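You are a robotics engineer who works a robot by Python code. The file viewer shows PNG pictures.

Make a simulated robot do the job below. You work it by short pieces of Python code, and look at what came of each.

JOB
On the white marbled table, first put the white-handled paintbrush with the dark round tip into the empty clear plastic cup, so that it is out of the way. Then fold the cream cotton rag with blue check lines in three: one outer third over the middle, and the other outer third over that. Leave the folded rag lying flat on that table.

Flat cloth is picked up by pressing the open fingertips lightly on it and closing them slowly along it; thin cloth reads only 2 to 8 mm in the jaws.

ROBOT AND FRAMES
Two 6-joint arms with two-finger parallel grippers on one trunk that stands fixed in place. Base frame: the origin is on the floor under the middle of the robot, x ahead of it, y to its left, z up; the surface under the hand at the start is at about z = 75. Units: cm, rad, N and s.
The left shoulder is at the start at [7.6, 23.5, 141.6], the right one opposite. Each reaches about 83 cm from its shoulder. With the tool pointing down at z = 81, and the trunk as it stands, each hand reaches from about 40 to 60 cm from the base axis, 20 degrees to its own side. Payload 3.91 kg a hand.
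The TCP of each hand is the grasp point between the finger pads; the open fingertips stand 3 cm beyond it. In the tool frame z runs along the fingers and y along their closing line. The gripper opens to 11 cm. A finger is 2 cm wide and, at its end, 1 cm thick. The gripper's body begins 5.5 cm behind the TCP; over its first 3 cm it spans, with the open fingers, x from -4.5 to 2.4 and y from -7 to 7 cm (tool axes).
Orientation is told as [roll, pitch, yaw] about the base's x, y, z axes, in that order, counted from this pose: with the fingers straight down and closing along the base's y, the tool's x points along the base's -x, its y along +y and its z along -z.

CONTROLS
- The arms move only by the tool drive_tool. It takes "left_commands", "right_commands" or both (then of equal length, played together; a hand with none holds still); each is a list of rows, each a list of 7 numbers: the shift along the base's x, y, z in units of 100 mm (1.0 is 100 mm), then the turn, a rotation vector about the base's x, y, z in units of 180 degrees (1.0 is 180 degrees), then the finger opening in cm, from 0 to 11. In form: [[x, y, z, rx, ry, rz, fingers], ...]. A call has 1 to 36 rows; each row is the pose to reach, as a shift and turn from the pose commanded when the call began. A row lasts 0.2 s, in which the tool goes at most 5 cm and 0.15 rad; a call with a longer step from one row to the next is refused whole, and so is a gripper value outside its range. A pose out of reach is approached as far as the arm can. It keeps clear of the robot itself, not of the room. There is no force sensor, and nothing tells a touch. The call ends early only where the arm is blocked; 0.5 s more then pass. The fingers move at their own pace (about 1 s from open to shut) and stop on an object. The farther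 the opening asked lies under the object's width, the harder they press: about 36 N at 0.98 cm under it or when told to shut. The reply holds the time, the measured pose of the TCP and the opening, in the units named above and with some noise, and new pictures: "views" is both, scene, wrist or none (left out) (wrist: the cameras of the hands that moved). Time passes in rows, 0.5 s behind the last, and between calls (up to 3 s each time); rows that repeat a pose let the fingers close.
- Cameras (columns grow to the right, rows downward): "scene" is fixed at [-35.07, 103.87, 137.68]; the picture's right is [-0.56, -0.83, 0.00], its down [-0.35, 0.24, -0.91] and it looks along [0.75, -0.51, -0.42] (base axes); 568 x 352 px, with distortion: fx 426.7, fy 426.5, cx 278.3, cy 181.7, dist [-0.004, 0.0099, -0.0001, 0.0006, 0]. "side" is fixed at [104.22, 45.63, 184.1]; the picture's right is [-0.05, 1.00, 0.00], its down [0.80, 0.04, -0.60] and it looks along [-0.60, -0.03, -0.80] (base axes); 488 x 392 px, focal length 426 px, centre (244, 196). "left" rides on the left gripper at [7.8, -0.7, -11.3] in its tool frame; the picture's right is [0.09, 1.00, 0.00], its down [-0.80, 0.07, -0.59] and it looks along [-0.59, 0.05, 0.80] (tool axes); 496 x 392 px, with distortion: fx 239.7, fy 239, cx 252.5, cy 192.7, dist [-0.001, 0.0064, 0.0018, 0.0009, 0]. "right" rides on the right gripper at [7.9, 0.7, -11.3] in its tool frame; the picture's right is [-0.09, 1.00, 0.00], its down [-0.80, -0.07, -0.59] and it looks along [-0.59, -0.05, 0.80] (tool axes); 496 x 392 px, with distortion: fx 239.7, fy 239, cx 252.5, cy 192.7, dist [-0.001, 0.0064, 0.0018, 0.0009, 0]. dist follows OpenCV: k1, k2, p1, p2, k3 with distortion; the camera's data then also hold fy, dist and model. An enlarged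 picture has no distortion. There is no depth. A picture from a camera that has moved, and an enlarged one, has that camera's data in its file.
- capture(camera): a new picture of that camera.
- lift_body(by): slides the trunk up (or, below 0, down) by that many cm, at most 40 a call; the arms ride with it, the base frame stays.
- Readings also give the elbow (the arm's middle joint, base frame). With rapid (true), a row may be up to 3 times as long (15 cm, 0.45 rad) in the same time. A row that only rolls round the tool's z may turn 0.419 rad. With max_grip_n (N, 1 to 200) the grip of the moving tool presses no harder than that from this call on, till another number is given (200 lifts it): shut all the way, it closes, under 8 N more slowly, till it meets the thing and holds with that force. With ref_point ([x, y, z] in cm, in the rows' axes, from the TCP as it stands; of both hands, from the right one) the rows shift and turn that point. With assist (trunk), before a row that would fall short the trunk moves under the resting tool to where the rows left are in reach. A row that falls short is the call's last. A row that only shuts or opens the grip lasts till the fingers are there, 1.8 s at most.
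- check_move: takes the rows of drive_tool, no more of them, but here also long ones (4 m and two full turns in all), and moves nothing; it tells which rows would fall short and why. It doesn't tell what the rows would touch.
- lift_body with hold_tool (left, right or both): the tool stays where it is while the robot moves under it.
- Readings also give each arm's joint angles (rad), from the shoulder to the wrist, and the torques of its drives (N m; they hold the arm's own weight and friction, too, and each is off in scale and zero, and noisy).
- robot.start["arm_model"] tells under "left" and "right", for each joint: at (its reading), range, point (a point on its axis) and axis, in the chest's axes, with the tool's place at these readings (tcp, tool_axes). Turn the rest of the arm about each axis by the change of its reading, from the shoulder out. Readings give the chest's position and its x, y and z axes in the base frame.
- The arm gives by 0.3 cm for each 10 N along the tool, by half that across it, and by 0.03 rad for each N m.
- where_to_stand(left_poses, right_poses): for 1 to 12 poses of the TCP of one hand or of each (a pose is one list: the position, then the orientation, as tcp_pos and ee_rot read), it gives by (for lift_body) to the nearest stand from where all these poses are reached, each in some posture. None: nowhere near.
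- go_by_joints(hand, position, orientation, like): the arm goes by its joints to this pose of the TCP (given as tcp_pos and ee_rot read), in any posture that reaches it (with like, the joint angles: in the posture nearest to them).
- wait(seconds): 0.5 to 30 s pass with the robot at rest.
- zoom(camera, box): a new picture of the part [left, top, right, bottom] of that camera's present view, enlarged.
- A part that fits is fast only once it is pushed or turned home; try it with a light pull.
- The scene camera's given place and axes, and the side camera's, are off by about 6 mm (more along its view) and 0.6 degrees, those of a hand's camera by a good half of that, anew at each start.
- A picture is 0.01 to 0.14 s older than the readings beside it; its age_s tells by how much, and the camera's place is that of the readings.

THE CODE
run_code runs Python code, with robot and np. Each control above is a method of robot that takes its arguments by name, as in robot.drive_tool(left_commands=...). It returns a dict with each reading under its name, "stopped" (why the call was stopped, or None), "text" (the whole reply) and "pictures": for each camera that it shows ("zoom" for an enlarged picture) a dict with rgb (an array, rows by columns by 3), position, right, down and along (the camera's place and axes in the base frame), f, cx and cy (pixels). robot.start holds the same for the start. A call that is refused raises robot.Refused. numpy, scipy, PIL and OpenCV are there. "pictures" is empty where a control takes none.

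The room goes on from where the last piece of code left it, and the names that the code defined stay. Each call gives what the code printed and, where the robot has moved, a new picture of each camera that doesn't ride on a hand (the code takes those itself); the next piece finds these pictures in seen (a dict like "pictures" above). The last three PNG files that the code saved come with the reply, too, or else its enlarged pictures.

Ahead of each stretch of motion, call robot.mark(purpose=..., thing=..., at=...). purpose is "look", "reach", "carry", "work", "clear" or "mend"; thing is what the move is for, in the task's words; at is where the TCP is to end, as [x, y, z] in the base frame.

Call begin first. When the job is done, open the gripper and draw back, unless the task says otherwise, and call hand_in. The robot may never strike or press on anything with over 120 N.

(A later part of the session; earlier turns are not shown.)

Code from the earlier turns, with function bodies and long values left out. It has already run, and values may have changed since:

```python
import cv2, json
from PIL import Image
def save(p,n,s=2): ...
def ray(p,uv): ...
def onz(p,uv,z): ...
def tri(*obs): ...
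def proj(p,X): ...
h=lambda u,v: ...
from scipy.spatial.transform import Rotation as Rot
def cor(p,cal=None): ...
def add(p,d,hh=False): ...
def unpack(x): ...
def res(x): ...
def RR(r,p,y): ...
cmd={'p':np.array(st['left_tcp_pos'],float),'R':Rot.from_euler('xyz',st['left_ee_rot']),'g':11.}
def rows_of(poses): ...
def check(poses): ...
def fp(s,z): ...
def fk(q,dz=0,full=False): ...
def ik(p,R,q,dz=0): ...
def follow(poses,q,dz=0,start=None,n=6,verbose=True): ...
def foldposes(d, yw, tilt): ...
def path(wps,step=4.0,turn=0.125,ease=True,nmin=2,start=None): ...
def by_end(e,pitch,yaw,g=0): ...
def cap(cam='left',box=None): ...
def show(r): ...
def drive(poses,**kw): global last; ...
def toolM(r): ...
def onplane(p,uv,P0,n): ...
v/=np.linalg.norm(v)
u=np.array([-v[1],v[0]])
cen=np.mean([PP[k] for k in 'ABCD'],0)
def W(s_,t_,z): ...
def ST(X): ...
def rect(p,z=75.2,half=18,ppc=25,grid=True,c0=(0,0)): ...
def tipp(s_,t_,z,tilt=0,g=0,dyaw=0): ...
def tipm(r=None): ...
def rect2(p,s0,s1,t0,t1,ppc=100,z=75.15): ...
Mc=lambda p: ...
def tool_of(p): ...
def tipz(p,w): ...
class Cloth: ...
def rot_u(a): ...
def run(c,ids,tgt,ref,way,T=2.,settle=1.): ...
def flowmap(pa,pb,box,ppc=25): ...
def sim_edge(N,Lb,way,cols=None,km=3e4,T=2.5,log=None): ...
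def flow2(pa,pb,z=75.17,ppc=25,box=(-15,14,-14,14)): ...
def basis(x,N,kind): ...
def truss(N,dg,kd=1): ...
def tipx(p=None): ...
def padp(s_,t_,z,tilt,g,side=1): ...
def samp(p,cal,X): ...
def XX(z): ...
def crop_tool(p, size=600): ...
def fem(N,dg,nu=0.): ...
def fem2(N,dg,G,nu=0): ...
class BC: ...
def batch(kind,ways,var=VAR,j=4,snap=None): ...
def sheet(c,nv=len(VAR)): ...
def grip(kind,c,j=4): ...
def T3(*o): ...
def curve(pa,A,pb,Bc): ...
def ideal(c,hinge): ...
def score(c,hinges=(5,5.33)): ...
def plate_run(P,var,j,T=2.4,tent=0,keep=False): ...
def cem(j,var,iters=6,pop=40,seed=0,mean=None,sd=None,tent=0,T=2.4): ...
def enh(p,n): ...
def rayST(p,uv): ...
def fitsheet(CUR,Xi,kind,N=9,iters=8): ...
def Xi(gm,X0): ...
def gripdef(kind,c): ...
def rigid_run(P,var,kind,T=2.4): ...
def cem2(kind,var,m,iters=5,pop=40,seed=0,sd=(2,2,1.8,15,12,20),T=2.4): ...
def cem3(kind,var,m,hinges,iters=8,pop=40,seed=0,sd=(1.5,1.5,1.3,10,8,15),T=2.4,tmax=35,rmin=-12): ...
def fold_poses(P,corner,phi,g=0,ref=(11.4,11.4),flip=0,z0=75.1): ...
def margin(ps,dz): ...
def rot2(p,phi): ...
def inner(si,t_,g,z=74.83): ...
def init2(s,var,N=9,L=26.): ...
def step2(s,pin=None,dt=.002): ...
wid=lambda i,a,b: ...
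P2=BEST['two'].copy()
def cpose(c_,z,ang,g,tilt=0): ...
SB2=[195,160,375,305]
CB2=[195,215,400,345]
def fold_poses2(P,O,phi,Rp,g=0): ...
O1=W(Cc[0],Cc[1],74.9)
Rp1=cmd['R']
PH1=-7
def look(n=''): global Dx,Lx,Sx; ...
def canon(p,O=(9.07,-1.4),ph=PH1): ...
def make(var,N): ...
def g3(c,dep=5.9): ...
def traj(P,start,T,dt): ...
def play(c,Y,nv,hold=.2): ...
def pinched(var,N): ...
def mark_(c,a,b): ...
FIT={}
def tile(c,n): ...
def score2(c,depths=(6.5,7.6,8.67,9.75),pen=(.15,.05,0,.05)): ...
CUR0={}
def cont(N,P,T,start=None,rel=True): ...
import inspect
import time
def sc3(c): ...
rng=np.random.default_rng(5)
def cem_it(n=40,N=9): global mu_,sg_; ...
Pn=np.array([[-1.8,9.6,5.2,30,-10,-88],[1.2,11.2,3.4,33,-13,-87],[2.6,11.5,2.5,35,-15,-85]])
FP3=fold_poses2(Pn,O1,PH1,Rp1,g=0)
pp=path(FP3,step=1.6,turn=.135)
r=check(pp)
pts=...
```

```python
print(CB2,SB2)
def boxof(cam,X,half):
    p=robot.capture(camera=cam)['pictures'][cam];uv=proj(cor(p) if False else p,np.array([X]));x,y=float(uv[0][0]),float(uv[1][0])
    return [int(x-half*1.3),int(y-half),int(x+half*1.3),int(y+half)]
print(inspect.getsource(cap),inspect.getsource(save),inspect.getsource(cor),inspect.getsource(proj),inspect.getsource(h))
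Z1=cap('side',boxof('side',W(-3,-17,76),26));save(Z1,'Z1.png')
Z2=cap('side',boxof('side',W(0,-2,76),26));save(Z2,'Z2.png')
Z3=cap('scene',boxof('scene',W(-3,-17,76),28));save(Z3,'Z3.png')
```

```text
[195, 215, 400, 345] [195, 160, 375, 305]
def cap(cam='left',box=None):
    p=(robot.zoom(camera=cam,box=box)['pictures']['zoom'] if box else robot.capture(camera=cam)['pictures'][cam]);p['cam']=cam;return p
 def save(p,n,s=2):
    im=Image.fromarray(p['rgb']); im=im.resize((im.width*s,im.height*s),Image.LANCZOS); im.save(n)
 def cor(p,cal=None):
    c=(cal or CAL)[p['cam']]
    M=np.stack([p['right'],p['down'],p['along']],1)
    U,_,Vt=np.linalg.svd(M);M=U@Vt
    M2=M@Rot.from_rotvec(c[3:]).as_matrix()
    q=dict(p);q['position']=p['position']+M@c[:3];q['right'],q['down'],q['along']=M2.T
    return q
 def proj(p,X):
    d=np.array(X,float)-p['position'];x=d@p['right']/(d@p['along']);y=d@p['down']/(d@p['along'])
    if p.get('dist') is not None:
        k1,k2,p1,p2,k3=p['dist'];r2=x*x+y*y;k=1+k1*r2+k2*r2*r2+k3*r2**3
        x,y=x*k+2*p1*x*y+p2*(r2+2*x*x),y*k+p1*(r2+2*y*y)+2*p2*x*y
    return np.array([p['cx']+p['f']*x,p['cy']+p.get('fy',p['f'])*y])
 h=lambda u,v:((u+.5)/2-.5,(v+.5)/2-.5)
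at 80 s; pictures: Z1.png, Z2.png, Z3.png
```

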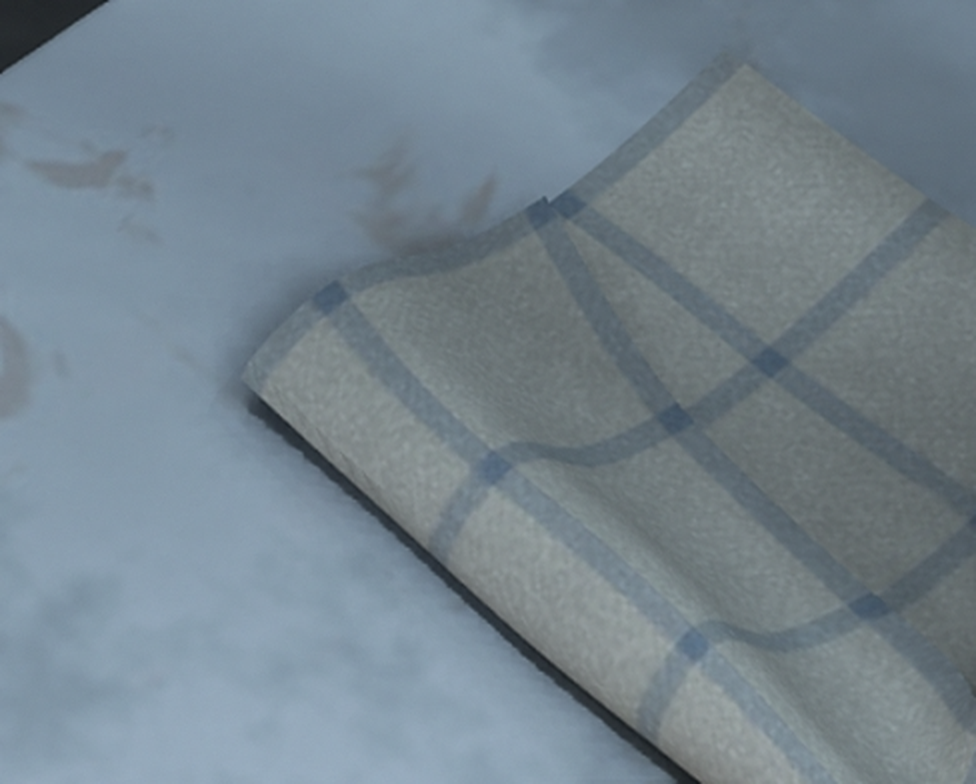

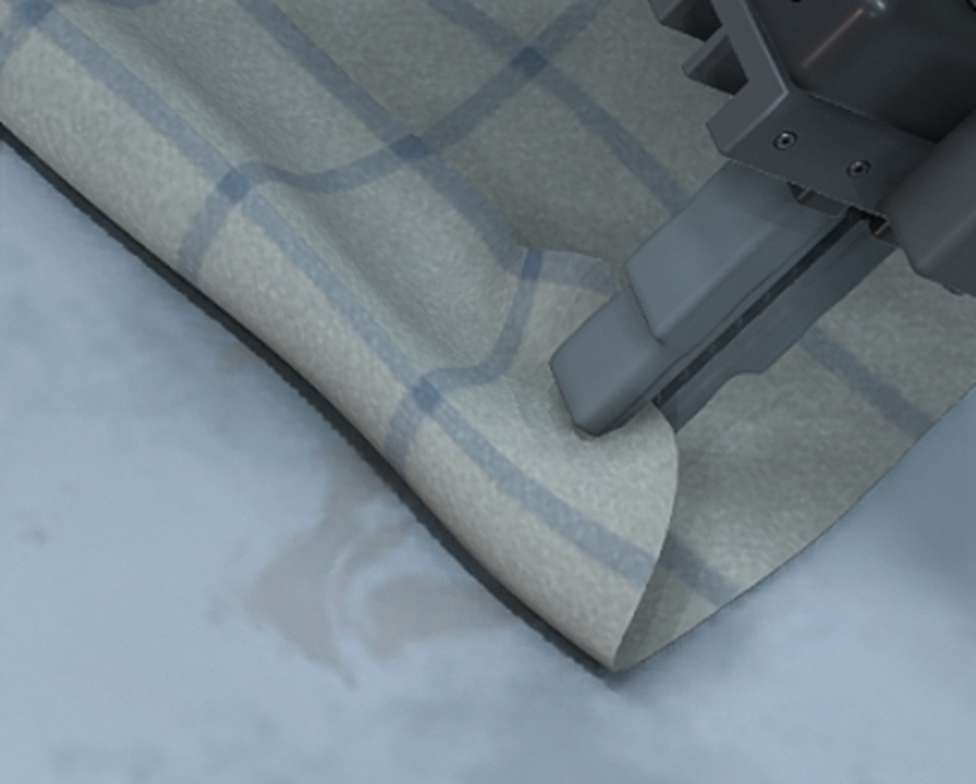

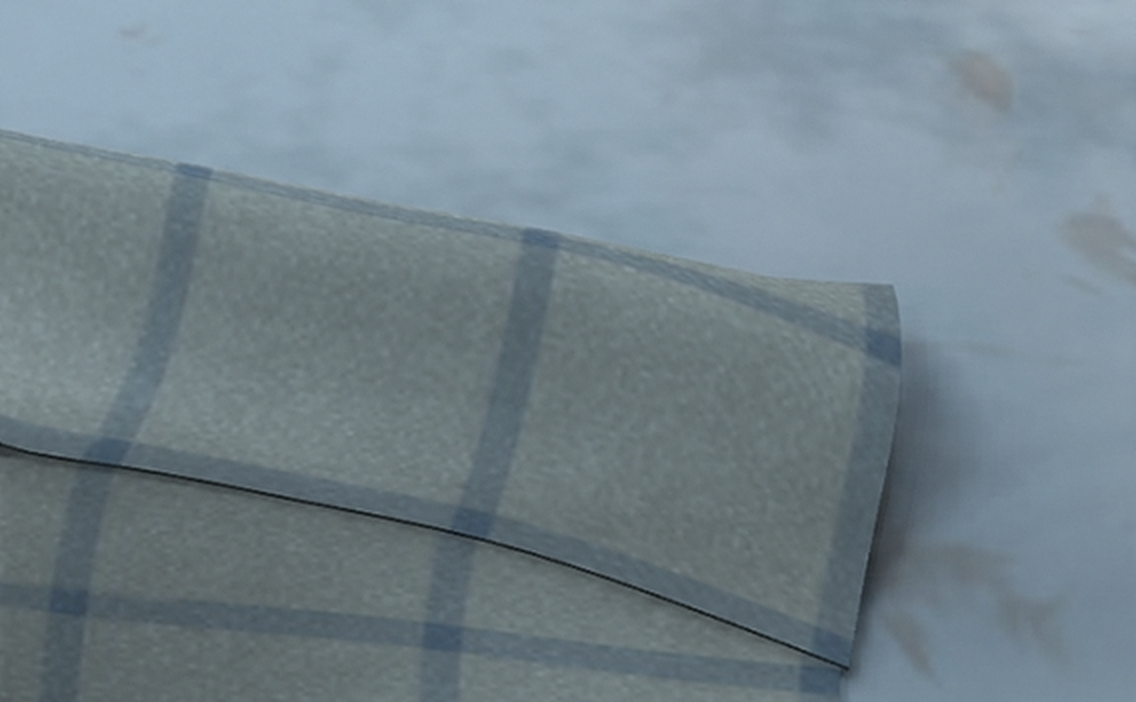

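```python
R0=cmd['R']
def tp(s,t,z,R,g): return (W(s,t,z)-R.apply([0,0,-3]),R,g)
hov=cpose((-10.1,2.8),79.6,128-180,6.5)
print(hov[1].as_euler('xyz',degrees=True),R0.as_euler('xyz',degrees=True), (R0.apply([0,0,1])[:2]@np.array([v,u]).T))
from scipy.spatial.transform import Slerp
sl=Slerp([0,1],Rot.concatenate([R0,hov[1]]))
wps=[tp(-3.0,2.2,78.0,sl(.08),2.8),tp(-7.3,3.4,79.3,sl(.55),4.3),hov]
pp=[(cmd['p'],R0,2.6)]+path(wps,step=2.0,turn=.13,start=(cmd['p'],R0,2.6))
r=check(pp)
if 'every row is in reach' in r['text']:
    robot.mark(purpose="clear",thing="cream cotton rag, let go of the first flap",at=[float(x) for x in hov[0].round(1)])
    drive(pp);look()
```

```text
[ 0.     0.    -0.644] [-37.189  -6.676  15.358] [-0.543  0.28 ]
left hand would fall short: row 2, 3, 4 (row 2: joint 3 at its end (1 is at the shoulder); short by 0.7 cm and 0.0 rad; another posture of the arm reaches the last pose; with assist the robot looks for a place from which the rows are in reach)
at 80 s; pictures: scene, side
```

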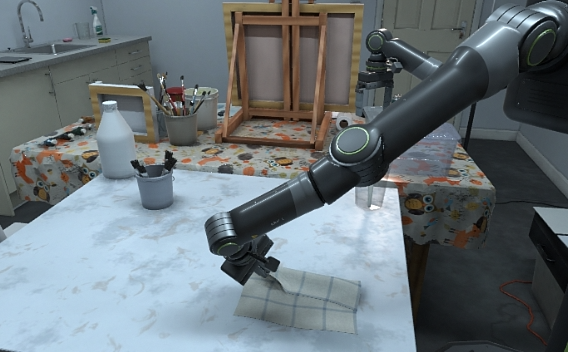

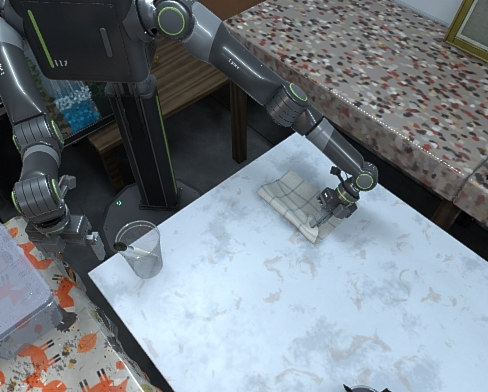

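```python
for f1 in (.22,.3,.4):
    wps=[tp(-3.0,2.0,77.9,sl(f1),2.8),tp(-7.3,3.3,79.2,sl(.75),4.3),hov]
    pp=[(cmd['p'],R0,2.6)]+path(wps,step=2.0,turn=.13,start=(cmd['p'],R0,2.6))
    r=check(pp)
    if 'every row is in reach' in r['text']:
        print(f1)
        robot.mark(purpose="clear",thing="cream cotton rag, let go of the first flap",at=[float(x) for x in hov[0].round(1)])
        drive(pp);look();break
```

```text
every row is in reach
0.22
stopped None t 82.9 tcp [27.59, 70.43, 82.82] rot [-0.1  0.1 -0.8] w 6.55 
 cmd [27.78 70.64 82.6 ] [-0.   0.  -0.6] q [-0.194, 1.11, 0.0, 1.063, 1.257, -1.183, -0.553] tq [3.82, 19.28, -0.83, 2.81, 0.06, 0.08, -0.02] chest [0.49, 0.31, 128.95]
[-10.26   2.42  79.77]
at 83 s; pictures: scene, side, Sa.png, Da.png, La.png
```

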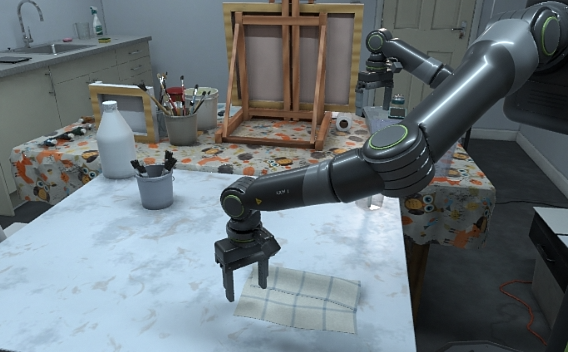

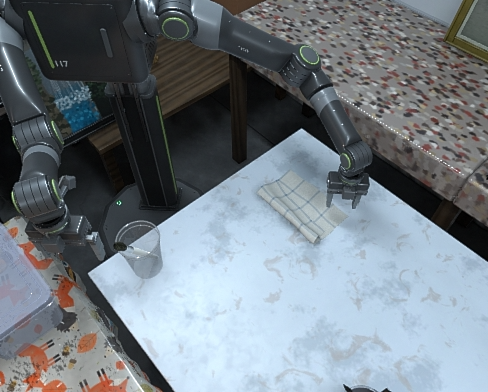

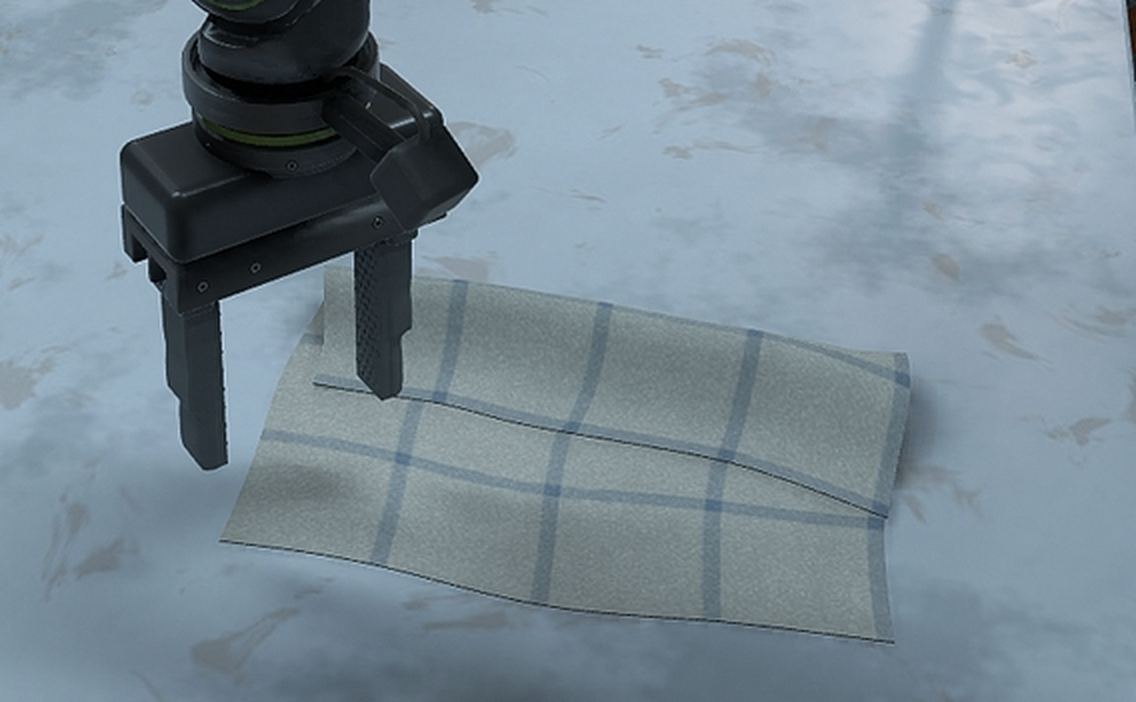

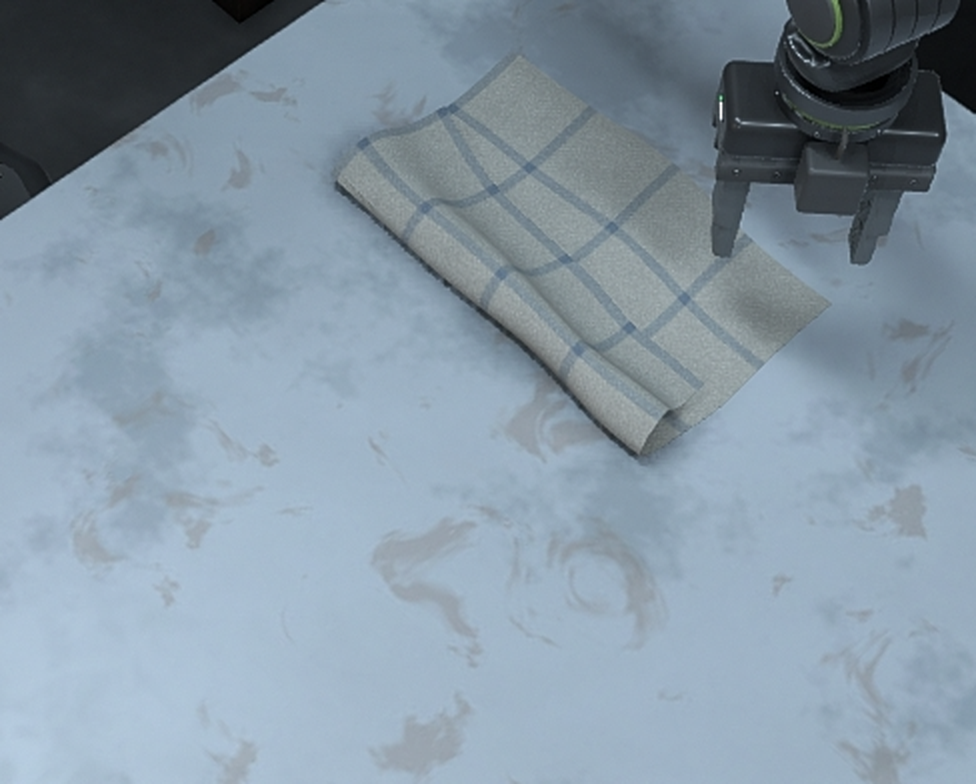

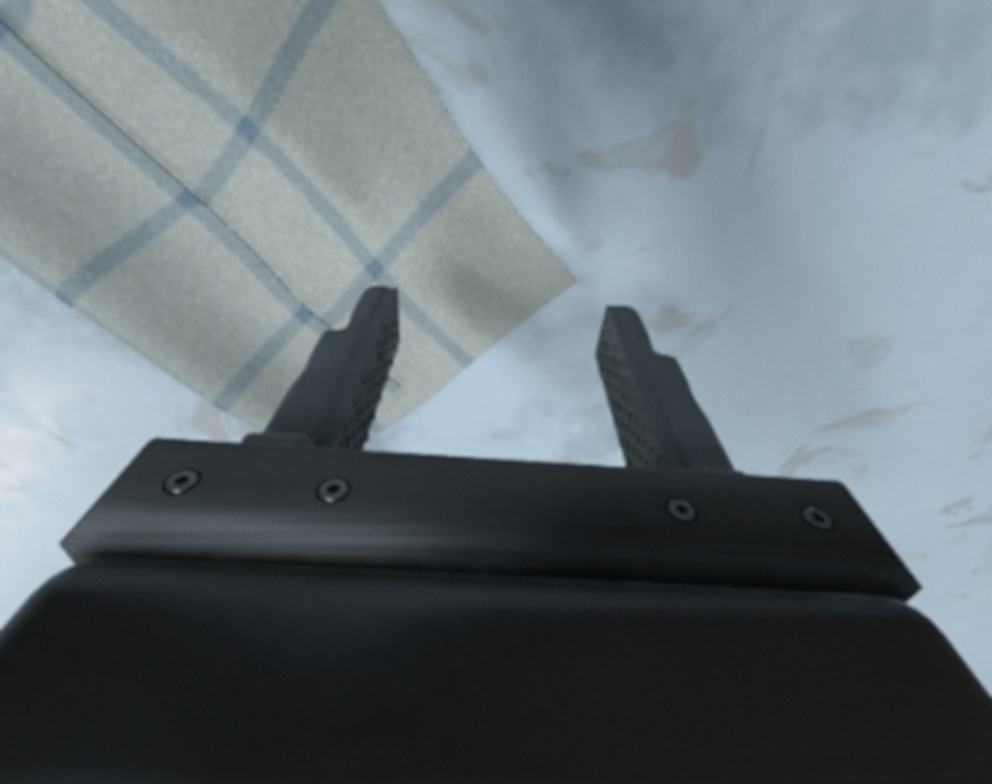

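```python
S1,D1,L1=Sx,Dx,Lx
pts={'D':((887,517),(442,108)),'hem b1':((727,457),(494,189)),'hem b2':((570,428),(568,259)),'hem b3':((441,399),(629,328)),'C':((314,382),(703,386)),
'x(.7375,0)':((902,380),(363,144)),'x(.7375,b1)':((756,336),(426,207)),'x(.7375,b2)':((606,305),(503,273)),'x(.7375,b3)':((460,282),(578,350)),'x(.7375,1)':((325,267),(668,412)),
'A':((893,642),(518,53)),'B':((220,541),(831,303)),'e b1':((712,620),(592,109)),'e b2':((540,604),(675,170)),'e b3':((381,564),(748,238)),
'base x(.2375,0)':((879,522),(455,108)),'base x(.2375,b1)':((714,505),(530,166)),'base x(.2375,b2)':((553,490),(611,228)),'base x(.2375,b3)':((403,458),(684,297)),'base x(.2375,1)':((263,435),(762,364))}
M1={}
for k,(a,b) in pts.items(): M1[k]=T3((Sx,a),(Dx,b))[0];print(k,T3((Sx,a),(Dx,b)))
print('B from hand',ST(onz(cor(Lx),h(577,281),75.2)), T3((Sx,(220,541)),(Dx,(831,303)),(Lx,(577,281))))
Image.fromarray(rect(Dx,75.3,20,22,c0=(0,-9))).save('R1.png')
Z2=cap('side',boxof('side',W(0,0,76),26));save(Z2,'Z2.png')
import shutil;print(shutil.which('gcc'),shutil.which('cc'),shutil.which('tcc'))
try:
    import numba;print('numba')
except Exception as e: print(e)
```

```text
D (array([ -8.43, -20.59,  75.27]), [0.01, 0.01])
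hem b1 (array([ -5.6 , -14.33,  75.33]), [0.02, 0.02])
hem b2 (array([-4.44, -7.91, 75.35]), [0.02, 0.02])
hem b3 (array([-2.96, -2.42, 75.23]), [0.02, 0.02])
C (array([-2.5 ,  3.04, 75.33]), [0.01, 0.01])
x(.7375,0) (array([ -2.  , -21.56,  76.93]), [0.02, 0.02])
x(.7375,b1) (array([ -0.48, -15.51,  77.55]), [0.0, 0.0])
x(.7375,b2) (array([ 0.49, -9.13, 77.97]), [0.03, 0.03])
x(.7375,b3) (array([ 1.73, -2.81, 77.82]), [0.02, 0.02])
x(.7375,1) (array([ 1.86,  3.23, 78.08]), [0.09, 0.09])
A (array([-15.11, -20.12,  75.2 ]), [0.2, 0.2])
B (array([-12.14,   5.24,  75.19]), [0.01, 0.01])
e b1 (array([-14.55, -13.71,  75.21]), [0.01, 0.01])
e b2 (array([-14.18,  -7.25,  75.05]), [0.05, 0.05])
e b3 (array([-12.8 ,  -1.05,  75.18]), [0.07, 0.07])
base x(.2375,0) (array([ -8.91, -20.1 ,  75.35]), [0.13, 0.13])
base x(.2375,b1) (array([ -8.43, -13.8 ,  75.3 ]), [0.01, 0.01])
base x(.2375,b2) (array([-8.03, -7.43, 75.18]), [0.0, 0.0])
base x(.2375,b3) (array([-6.8 , -1.29, 75.26]), [0.02, 0.02])
base x(.2375,1) (array([-5.97,  4.64, 75.26]), [0.02, 0.02])
B from hand [-11.888   5.259  75.2  ] (array([-12.03,   5.25,  75.21]), [0.1, 0.08, 0.14])
None None None
No module named 'numba'
at 83 s; pictures: R1.png, Z2.png
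```

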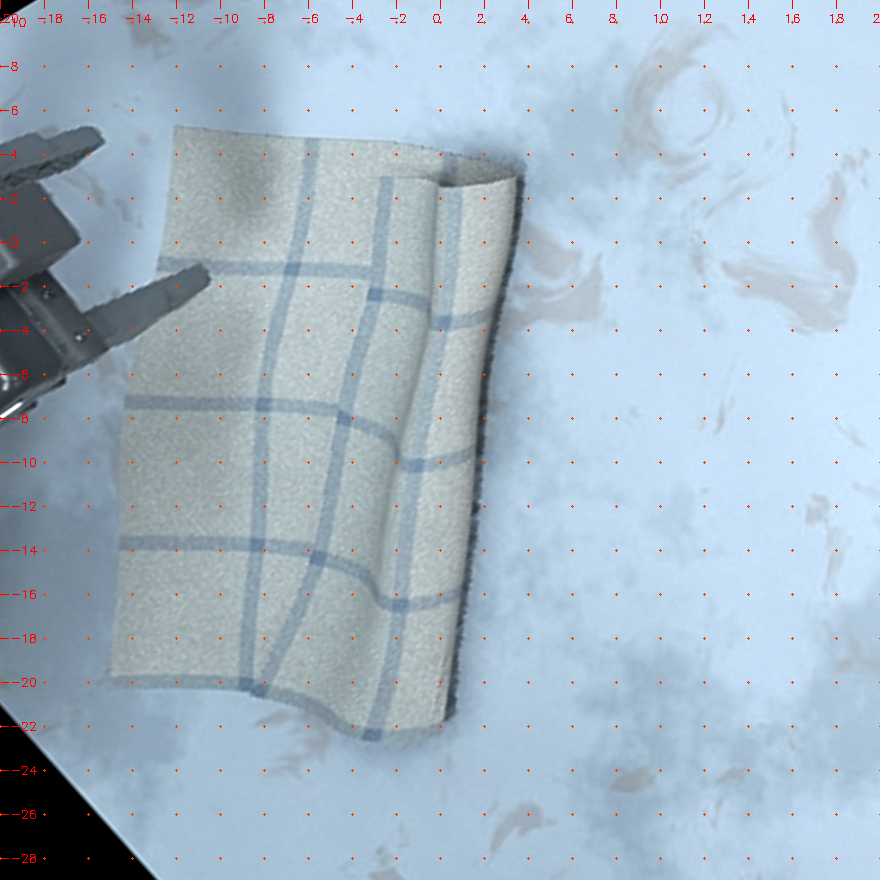

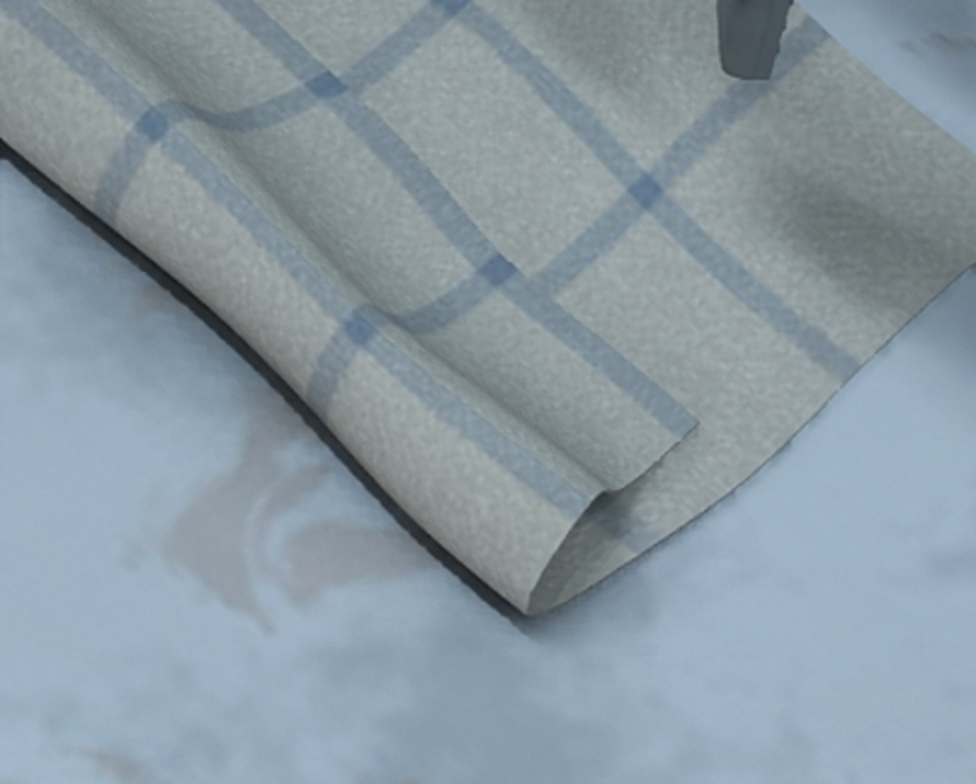

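```python
for N in (9,13):
    c=CUR0[N];print(N,c.ids,c.tgt.round(2),c.ref,c.dt)
    V,e=FIT[N][0],FIT[N][1]
    for i in np.argsort(e)[:5]: print({k:(round(x_,2) if not isinstance(x_,str) else x_) for k,x_ in V[i].items()},round(float(e[i]),2))
O1pts={'D':((913,235),(197,278)),'hem b1':((770,231),(293,330)),'hem b3':((604,213),(485,268)),'x(.7375,0)':((900,323),(289,217)),'x(.7375,b1)':((758,316),(371,273)),'x(.7375,b3)':((507,258),(527,370)),'x(.4875,b3)':((441,360),(604,357)),'x(.4875,1)':((316,321),(655,412))}
for k,(a,b) in O1pts.items(): print(k,T3((Sx,a),(Dx,b)))
```

```text
9 [np.int64(70), np.int64(71), np.int64(79), np.int64(80)] [[10.81 10.81  0.7 ]
 [ 9.4  12.65  3.  ]
 [12.65  9.4   3.  ]
 [11.02 11.02  0.7 ]] [10.914 10.914  0.   ] 0.002
{'dg': 'X', 'kc': 9793.06, 'Lb': 0.6, 'mu': 0.36, 'ey': 0.06, 'wd': 0.23} 10.34
{'dg': 'X', 'kc': 22067.83, 'Lb': 0.66, 'mu': 0.32, 'ey': 0.08, 'wd': 0.14} 10.44
{'dg': 'X', 'kc': 20776.36, 'Lb': 0.65, 'mu': 0.38, 'ey': 0.09, 'wd': 0.14} 10.6
{'dg': 'B', 'kc': 45069.11, 'Lb': 0.77, 'mu': 0.31, 'ey': 0.21, 'wd': 0.08} 10.62
{'dg': 'B', 'kc': 10606.41, 'Lb': 1.46, 'mu': 0.31, 'ey': 0.12, 'wd': 0.31} 10.71
13 [np.int64(141), np.int64(153), np.int64(154), np.int64(155), np.int64(167), np.int64(168)] [[ 9.72 11.89  1.3 ]
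 [11.89  9.72  1.3 ]
 [10.81 10.81  2.84]
 [ 9.94 12.1   1.53]
 [12.1   9.94  1.53]
 [11.02 11.02  0.  ]] [10.914 10.914  0.   ] 0.00125
{'dg': 'A', 'kc': 10474.51, 'Lb': 1.74, 'mu': 0.54, 'ey': 0.1, 'wd': 0.43} 6.41
{'dg': 'B', 'kc': 40264.71, 'Lb': 2.0, 'mu': 0.36, 'ey': 0.27, 'wd': 0.07} 7.31
{'dg': 'A', 'kc': 26475.48, 'Lb': 1.9, 'mu': 0.7, 'ey': 0.16, 'wd': 0.24} 7.41
{'dg': 'X', 'kc': 37116.14, 'Lb': 1.71, 'mu': 0.68, 'ey': 0.09, 'wd': 0.24} 7.48
{'dg': 'X', 'kc': 42970.98, 'Lb': 1.36, 'mu': 0.54, 'ey': 0.17, 'wd': 0.28} 7.53
D (array([ 10.91, -23.19,  75.21]), [0.02, 0.02])
hem b1 (array([ 10.09, -16.5 ,  75.55]), [0.03, 0.03])
hem b3 (array([ 2.78, -8.89, 81.08]), [0.01, 0.01])
x(.7375,0) (array([  4.07, -22.08,  75.26]), [0.01, 0.01])
x(.7375,b1) (array([  3.95, -15.84,  75.28]), [0.0, 0.0])
x(.7375,b3) (array([ 4.36, -4.48, 77.27]), [0.17, 0.17])
x(.4875,b3) (array([-0.41, -2.22, 75.26]), [0.05, 0.05])
x(.4875,1) (array([ 0.98,  2.85, 76.03]), [0.61, 0.61])
at 83 s; pictures: none, as the robot has not moved
```

```python
def prof(p,t0,sl=0,s0=-6,s1=6,z0=74,z1=80,ppc=80):
    q=cor(p);S,Z=np.meshgrid(s0+(np.arange(int((s1-s0)*ppc))+.5)/ppc,z1-(np.arange(int((z1-z0)*ppc))+.5)/ppc);T=t0+sl*S
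    X=np.stack([cen[0]+v[0]*S+u[0]*T,cen[1]+v[1]*S+u[1]*T,Z],-1).reshape(-1,3);uv=proj(q,X)
    im=cv2.remap(p['rgb'],uv[0].reshape(S.shape).astype('f'),uv[1].reshape(S.shape).astype('f'),cv2.INTER_CUBIC)
    im=np.clip((im.astype(float)-40)*1.9,0,255).astype('uint8')
    for a in range(s0,s1+1):
        cv2.putText(im,str(a),(int((a-s0)*ppc),14),0,.4,(255,0,0))
        for z in range(z0,z1+1): cv2.circle(im,(int((a-s0)*ppc),int((z1-z)*ppc)),1,(255,0,0),-1)
    for z in range(z0,z1+1): cv2.putText(im,str(z),(2,int((z1-z)*ppc)),0,.4,(255,0,0))
    return im
Z1=cap('side',boxof('side',W(-3,-17,76),26))
Image.fromarray(np.vstack([prof(Z2,3.15,.03),prof(Z1,-21.8,-.14,s0=-10,s1=2)])).save('PR.png')
```

```text
at 83 s; pictures: PR.png
```

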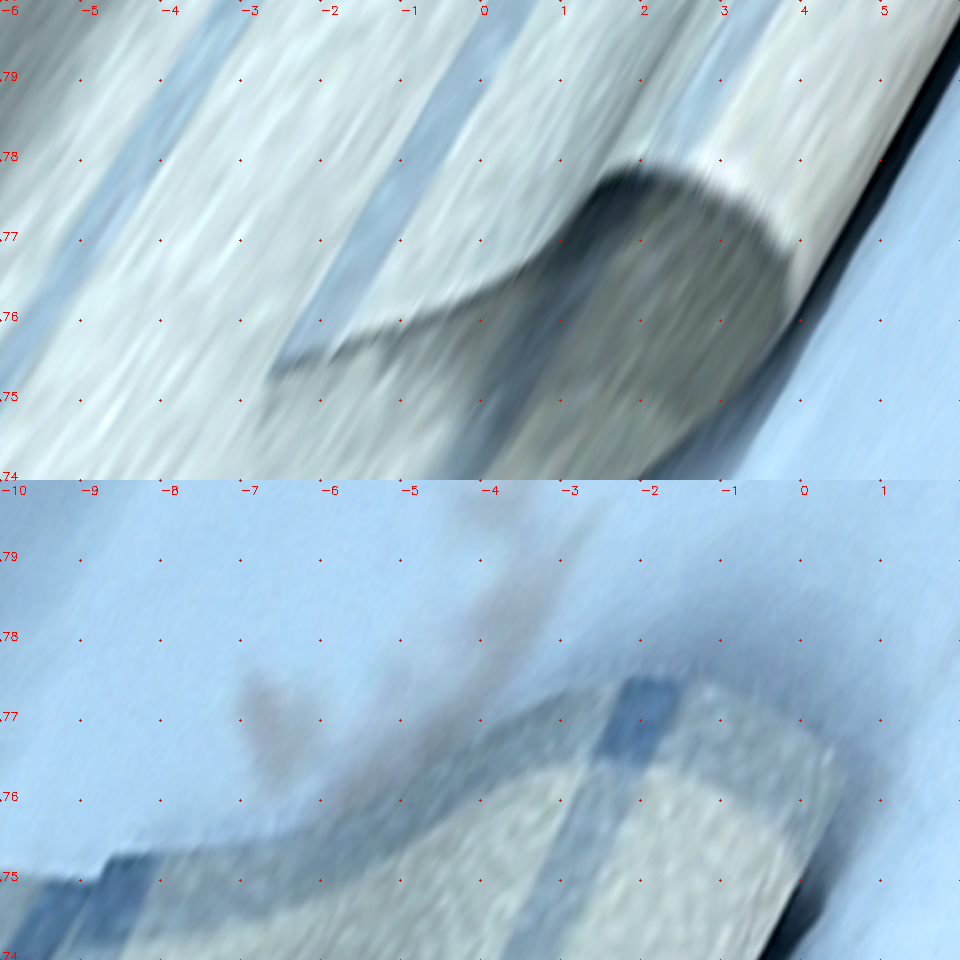

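```python
from scipy.interpolate import RBFInterpolator
RC=np.array([-0.8,-9.1])
def torag(p): return np.r_[rot2(np.array(p[:2],float)-RC,7),(p[2]-75.2) if len(p)>2 else 0]
def fromrag(p): return np.r_[rot2(p[:2],-7)+RC,p[2]+75.2]
INI={(0,0):(-15.1,-20.15),(0,.2625):(-14.55,-13.71),(0,.5125):(-14.25,-7.25),(0,.7625):(-12.8,-1.05),(0,1):(-12.05,5.25),(.2375,.0125):(-8.85,-20.3),(.2375,.2625):(-8.43,-13.8),(.2375,.5125):(-8.03,-7.43),(.2375,.7625):(-6.8,-1.29),(.2375,1):(-5.97,4.64),(.4875,.7625):(-.41,-2.22),(.4875,1):(.45,3.9),(.7375,.0125):(4.07,-22.08),(.7375,.2625):(3.95,-15.84),(1,0):(10.91,-23.19),(.9875,.2625):(10.3,-16.4),(.848,.848):(9.07,-1.4),(1,1):(13.4,2.0)}
tps=RBFInterpolator(np.array(list(INI)),np.array([torag(p)[:2] for p in INI.values()]),smoothing=1e-4)
OB1={(1,0):(10.91,-23.19,75.21),(.9875,.2625):(10.09,-16.5,75.55),(.9875,.7625):(2.78,-8.89,81.08),(.7375,.0125):(4.07,-22.08,75.26),(.7375,.2625):(3.95,-15.84,75.28),(.7375,.7625):(4.36,-4.48,77.27),(.4875,.7625):(-.41,-2.22,75.26),(0,0):(-15.1,-20.15,75.2),(0,1):(-12.05,5.25,75.2)}
OB2={(1,0):(-4.13,-25.25,75.3),(.9875,.2625):(-6,-18.58,75.51),(.7375,.0125):(.06,-22.26,78.04),(.7375,.2625):(-1.3,-16.1,77.82),(.7375,.5125):(-3.15,-10.5,77.3),(0,0):(-15.1,-20.15,75.2),(0,1):(-12.05,5.25,75.2),(.2375,1):(-5.97,4.64,75.26)}
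OB4={(1,0):M1['D'],(.9875,.2625):M1['hem b1'],(.9875,.5125):M1['hem b2'],(.9875,.7625):M1['hem b3'],(1,1):M1['C'],(.7375,.0125):M1['x(.7375,0)'],(.7375,.2625):M1['x(.7375,b1)'],(.7375,.5125):M1['x(.7375,b2)'],(.7375,.7625):M1['x(.7375,b3)'],(.7375,1):M1['x(.7375,1)'],(0,0):(-15.1,-20.15,75.2),(0,1):(-12.05,5.25,75.2)}
def matpt(c,a,b):
    N=c.N;i=min(int(a*(N-1)),N-2);j=min(int(b*(N-1)),N-2);f=a*(N-1)-i;g=b*(N-1)-j;I=c.I
    return (1-f)*(1-g)*c.x[I(i,j)]+f*(1-g)*c.x[I(i+1,j)]+(1-f)*g*c.x[I(i,j+1)]+f*g*c.x[I(i+1,j+1)]
def oerr(c,OB): return np.sqrt(np.mean([((matpt(c,*k)-torag(p)[:,None])**2).sum(0) for k,p in OB.items()],0))
def grip(c,sx,dep=5.6):
    r=.7071;n=np.array([sx*r,r,0]);e=np.array([sx*r,-r,0]);a=(np.array([13*sx,13,0])-c.x0)@n;l=c.x0@e
    ids=np.where((a<dep+.2)&(np.abs(l)<(2.4 if c.N<=10 else 1.9)))[0]
    return ids,np.outer(l[ids],e)+np.outer(dep-a[ids],[0,0,1])
def hold(c,Y,sx,O,nv,rest=.3,stepf=None):
    """Y: (n paths, steps, 6) offsets of the tip from the pinch (toward the own hem = +), tilt, roll, yaw"""
    Rm=Rot.from_euler('zyx',np.radians(np.stack([Y[...,5],-Y[...,3],Y[...,4]],-1)).reshape(-1,3)).as_matrix().reshape(*Y.shape[:2],3,3);M=np.array([sx,1,1])
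    Q=((np.einsum('pnij,kj->nkip',Rm,c.loc*M)+Y[...,:3].transpose(1,2,0)[:,None])*M[:,None]+np.array(O)[:,None]).repeat(nv,-1).astype('f')
    st=stepf or c.step
    for q in Q: st((c.ids,q),c.dt)
    for k in range(int(rest/c.dt)): st((c.ids,q),c.dt)
def dopinch(c,sx,O,T=.5,stepf=None):
    c.ids,c.loc=grip(c,sx);x0=c.x[c.ids].copy();tg=(c.loc+O)[:,:,None];n=int(T/c.dt);st=stepf or c.step
    for k in range(n):
        f=(k+1)/n;p=x0+(tg-x0)*(1-np.cos(f*np.pi/2));p[:,2]=x0[:,2]+(tg[:,2]-x0[:,2])*np.sin(f*np.pi/2);st((c.ids,p),c.dt)
SEG=[np.array([[11.4,11.4,0,0,0,0],P2[0],P2[1]]),np.array([P2[1],[0.2,5.6,7.7,20.7,-7,-76],[-4.0,5.6,7.2,26,-6,-85]]),np.array([[-4.0,5.6,7.2,26,-6,-85],[-1.8,9.6,5.2,30,-10,-88],[1.2,11.2,3.4,33,-13,-87],[2.6,11.5,2.5,35,-15,-85]])]
SEG=[s_-[11.4,11.4,0,0,0,0] for s_ in SEG]
def first(var,N):
    c=make(var,N);c.x[:,:2]=tps((c.x0[:,:2]+13)/26)[:,:,None];O=torag((9.07,-1.4));dopinch(c,1,O);E=[]
    for s_,T,OB in zip(SEG,(1.3,1.2,1.2),(OB1,OB2,None)):
        hold(c,traj(s_[None,1:],s_[0],T,c.dt),1,O,c.B)
        if OB: E.append(oerr(c,OB))
    for k in range(int(.5/c.dt)): c.step(None,c.dt)
    E.append(oerr(c,OB4));return c,np.array(E)
def rvar(n):
    lu=lambda a,b:float(np.exp(rng.uniform(np.log(a),np.log(b))))
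    return [dict(dg=str(rng.choice(list('ABX'))),kc=lu(2e3,5e4),Lb=rng.uniform(1.0,2.3),mu=rng.uniform(.3,1.1),ey=lu(.04,.6),wd=lu(.05,1)) for _ in range(n)]
FF={}
for N in (9,11,13):
    t0=time.time();V=rvar(120);c,E=first(V,N);FF[N]=(V,E);m=np.nan_to_num(E.mean(0),nan=99);print(N,round(time.time()-t0,1))
    for i in np.argsort(m)[:6]: print({k:(round(x_,2) if not isinstance(x_,str) else x_) for k,x_ in V[i].items()},E[:,i].round(2))
```

```text
9 5.9
{'dg': 'B', 'kc': 40369.46, 'Lb': 1.35, 'mu': 0.39, 'ey': 0.26, 'wd': 0.71} [0.72 0.64 2.53]
{'dg': 'B', 'kc': 9649.95, 'Lb': 1.9, 'mu': 0.44, 'ey': 0.4, 'wd': 0.53} [0.66 0.95 2.38]
{'dg': 'B', 'kc': 16561.02, 'Lb': 2.03, 'mu': 0.41, 'ey': 0.24, 'wd': 0.49} [0.7  0.89 2.42]
{'dg': 'B', 'kc': 25299.44, 'Lb': 2.13, 'mu': 0.42, 'ey': 0.13, 'wd': 0.79} [0.67 0.79 2.56]
{'dg': 'B', 'kc': 10270.2, 'Lb': 1.93, 'mu': 0.65, 'ey': 0.17, 'wd': 0.7} [0.62 1.15 2.32]
{'dg': 'B', 'kc': 8915.03, 'Lb': 1.63, 'mu': 0.55, 'ey': 0.39, 'wd': 0.76} [0.61 1.23 2.35]
11 14.4
{'dg': 'X', 'kc': 34007.91, 'Lb': 1.03, 'mu': 0.55, 'ey': 0.52, 'wd': 0.8} [0.82 0.98 1.82]
{'dg': 'B', 'kc': 49910.08, 'Lb': 1.29, 'mu': 0.49, 'ey': 0.25, 'wd': 0.69} [0.75 0.9  2.16]
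{'dg': 'X', 'kc': 42719.29, 'Lb': 1.1, 'mu': 0.36, 'ey': 0.05, 'wd': 0.38} [0.75 1.23 1.89]
{'dg': 'B', 'kc': 27624.08, 'Lb': 1.63, 'mu': 0.7, 'ey': 0.16, 'wd': 0.14} [0.65 1.79 1.59]
{'dg': 'B', 'kc': 27970.92, 'Lb': 2.3, 'mu': 0.62, 'ey': 0.08, 'wd': 0.73} [0.74 1.27 2.18]
{'dg': 'B', 'kc': 43314.74, 'Lb': 2.16, 'mu': 0.76, 'ey': 0.08, 'wd': 0.39} [0.75 1.14 2.35]
13 19.4
{'dg': 'X', 'kc': 29321.31, 'Lb': 2.26, 'mu': 0.82, 'ey': 0.23, 'wd': 0.52} [0.86 1.05 2.  ]
{'dg': 'B', 'kc': 35187.84, 'Lb': 2.22, 'mu': 0.75, 'ey': 0.6, 'wd': 0.43} [0.79 1.23 2.01]
{'dg': 'B', 'kc': 38355.72, 'Lb': 1.83, 'mu': 0.71, 'ey': 0.21, 'wd': 0.49} [0.83 1.28 1.96]
{'dg': 'X', 'kc': 23487.68, 'Lb': 2.09, 'mu': 0.54, 'ey': 0.56, 'wd': 0.13} [0.76 1.35 2.06]
{'dg': 'B', 'kc': 25933.19, 'Lb': 1.31, 'mu': 0.64, 'ey': 0.47, 'wd': 0.54} [0.85 1.49 2.04]
{'dg': 'B', 'kc': 36334.42, 'Lb': 1.11, 'mu': 0.36, 'ey': 0.19, 'wd': 0.8} [0.85 1.43 2.16]
at 83 s; pictures: none, as the robot has not moved
```

```python
def mut(v_,s=.25):
    w=dict(v_)
    for k,(a,b) in dict(kc=(2e3,6e4),Lb=(.9,3.3),mu=(.25,1.3),ey=(.03,1.0),wd=(.04,1)).items(): w[k]=float(np.clip(w[k]*np.exp(s*(.6 if k=='Lb' else 1.5 if k in('ey','wd','kc') else 1)*rng.standard_normal()),a,b))
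    if rng.random()<.15: w['dg']=str(rng.choice(list('ABX')))
    return w
def evolve(N,n=100):
    V,E=FF[N];o=np.argsort(np.nan_to_num(E.mean(0),nan=99))[:12]
    V2=[mut(V[rng.choice(o)],.35) for _ in range(n)];c,E2=first(V2,N);FF[N]=(V+V2,np.hstack([E,E2]))
def best(N,k=5,pr=True):
    V,E=FF[N];o=np.argsort(np.nan_to_num(E.mean(0),nan=99))[:k]
    if pr:
        for i in o: print(N,{k:(round(x_,2) if not isinstance(x_,str) else x_) for k,x_ in V[i].items()},E[:,i].round(2))
    return [V[i] for i in o]
for N in (9,9,11,11,13,13): evolve(N)
ims=[]
for N in (9,11,13):
    c,E=first(best(N),N);ims.append(sheet(c,5))
    print(np.array([matpt(c,*k)[:,0]-torag(p) for k,p in OB4.items()]).round(1).tolist())
Image.fromarray(np.vstack(ims)).save('simB.png')
```

```text
9 {'dg': 'B', 'kc': 10251.33, 'Lb': 1.27, 'mu': 1.01, 'ey': 0.35, 'wd': 1.0} [0.51 0.98 2.15]
9 {'dg': 'B', 'kc': 23121.09, 'Lb': 2.07, 'mu': 0.4, 'ey': 0.36, 'wd': 1.0} [0.66 0.75 2.36]
9 {'dg': 'B', 'kc': 16069.51, 'Lb': 2.27, 'mu': 0.63, 'ey': 0.22, 'wd': 1.0} [0.66 0.82 2.35]
9 {'dg': 'B', 'kc': 22697.31, 'Lb': 2.42, 'mu': 0.49, 'ey': 0.24, 'wd': 0.56} [0.66 0.78 2.39]
9 {'dg': 'B', 'kc': 37615.16, 'Lb': 1.58, 'mu': 0.41, 'ey': 1.0, 'wd': 1.0} [0.71 0.6  2.54]
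[[2.2, -0.8, -0.1], [-0.9, -0.6, -0.1], [-2.2, -0.7, -0.2], [-3.1, 0.2, -0.0], [-0.1, -2.1, -0.1], [1.0, 0.4, 0.5], [-0.4, 0.7, -0.6], [-0.9, 0.4, -2.8], [-1.5, 0.4, -2.6], [-1.0, 0.5, -2.9], [0.1, -0.1, 0.0], [-0.1, 0.2, 0.0]]
11 {'dg': 'X', 'kc': 60000.0, 'Lb': 0.9, 'mu': 0.66, 'ey': 0.9, 'wd': 0.59} [0.85 0.92 1.11]
11 {'dg': 'X', 'kc': 60000.0, 'Lb': 1.05, 'mu': 0.79, 'ey': 1.0, 'wd': 1.0} [0.88 1.   1.12]
11 {'dg': 'X', 'kc': 60000.0, 'Lb': 0.91, 'mu': 0.61, 'ey': 0.41, 'wd': 0.41} [0.81 1.19 1.11]
11 {'dg': 'X', 'kc': 29319.13, 'Lb': 1.07, 'mu': 0.79, 'ey': 0.84, 'wd': 1.0} [0.8  1.24 1.08]
11 {'dg': 'X', 'kc': 39886.37, 'Lb': 0.95, 'mu': 0.83, 'ey': 0.46, 'wd': 0.6} [0.79 1.26 1.09]
[[-0.0, 0.3, -0.1], [-0.9, 0.4, -0.1], [-0.5, 0.4, -0.2], [-0.5, 1.2, -0.0], [0.3, 1.9, -0.1], [-0.3, 0.0, -0.4], [-0.5, 0.3, -0.9], [-0.2, 0.3, -1.3], [-0.0, 0.3, -1.0], [0.9, 0.5, -1.3], [-0.7, -0.1, 0.0], [-0.1, 0.3, 0.0]]
13 {'dg': 'X', 'kc': 60000.0, 'Lb': 2.53, 'mu': 0.84, 'ey': 0.27, 'wd': 1.0} [0.99 0.8  1.96]
13 {'dg': 'B', 'kc': 27987.81, 'Lb': 3.3, 'mu': 0.61, 'ey': 0.47, 'wd': 0.71} [0.85 0.92 1.99]
13 {'dg': 'B', 'kc': 58930.94, 'Lb': 1.86, 'mu': 0.6, 'ey': 0.18, 'wd': 1.0} [0.81 1.01 1.95]
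13 {'dg': 'X', 'kc': 42175.18, 'Lb': 2.86, 'mu': 0.79, 'ey': 0.81, 'wd': 0.38} [0.94 0.83 2.  ]
13 {'dg': 'B', 'kc': 60000.0, 'Lb': 1.7, 'mu': 0.53, 'ey': 0.07, 'wd': 0.83} [0.8  1.04 1.95]
[[1.3, -0.6, -0.1], [-0.3, -0.4, -0.1], [-0.5, -0.4, -0.2], [-1.2, 0.5, -0.0], [-1.2, 1.2, -0.1], [1.6, -0.2, -1.7], [1.0, 0.1, -2.3], [0.9, 0.1, -2.8], [0.6, 0.2, -2.6], [1.3, 0.4, -2.9], [-0.7, -0.1, 0.0], [-0.1, 0.4, 0.0]]
at 83 s; pictures: simB.png
```

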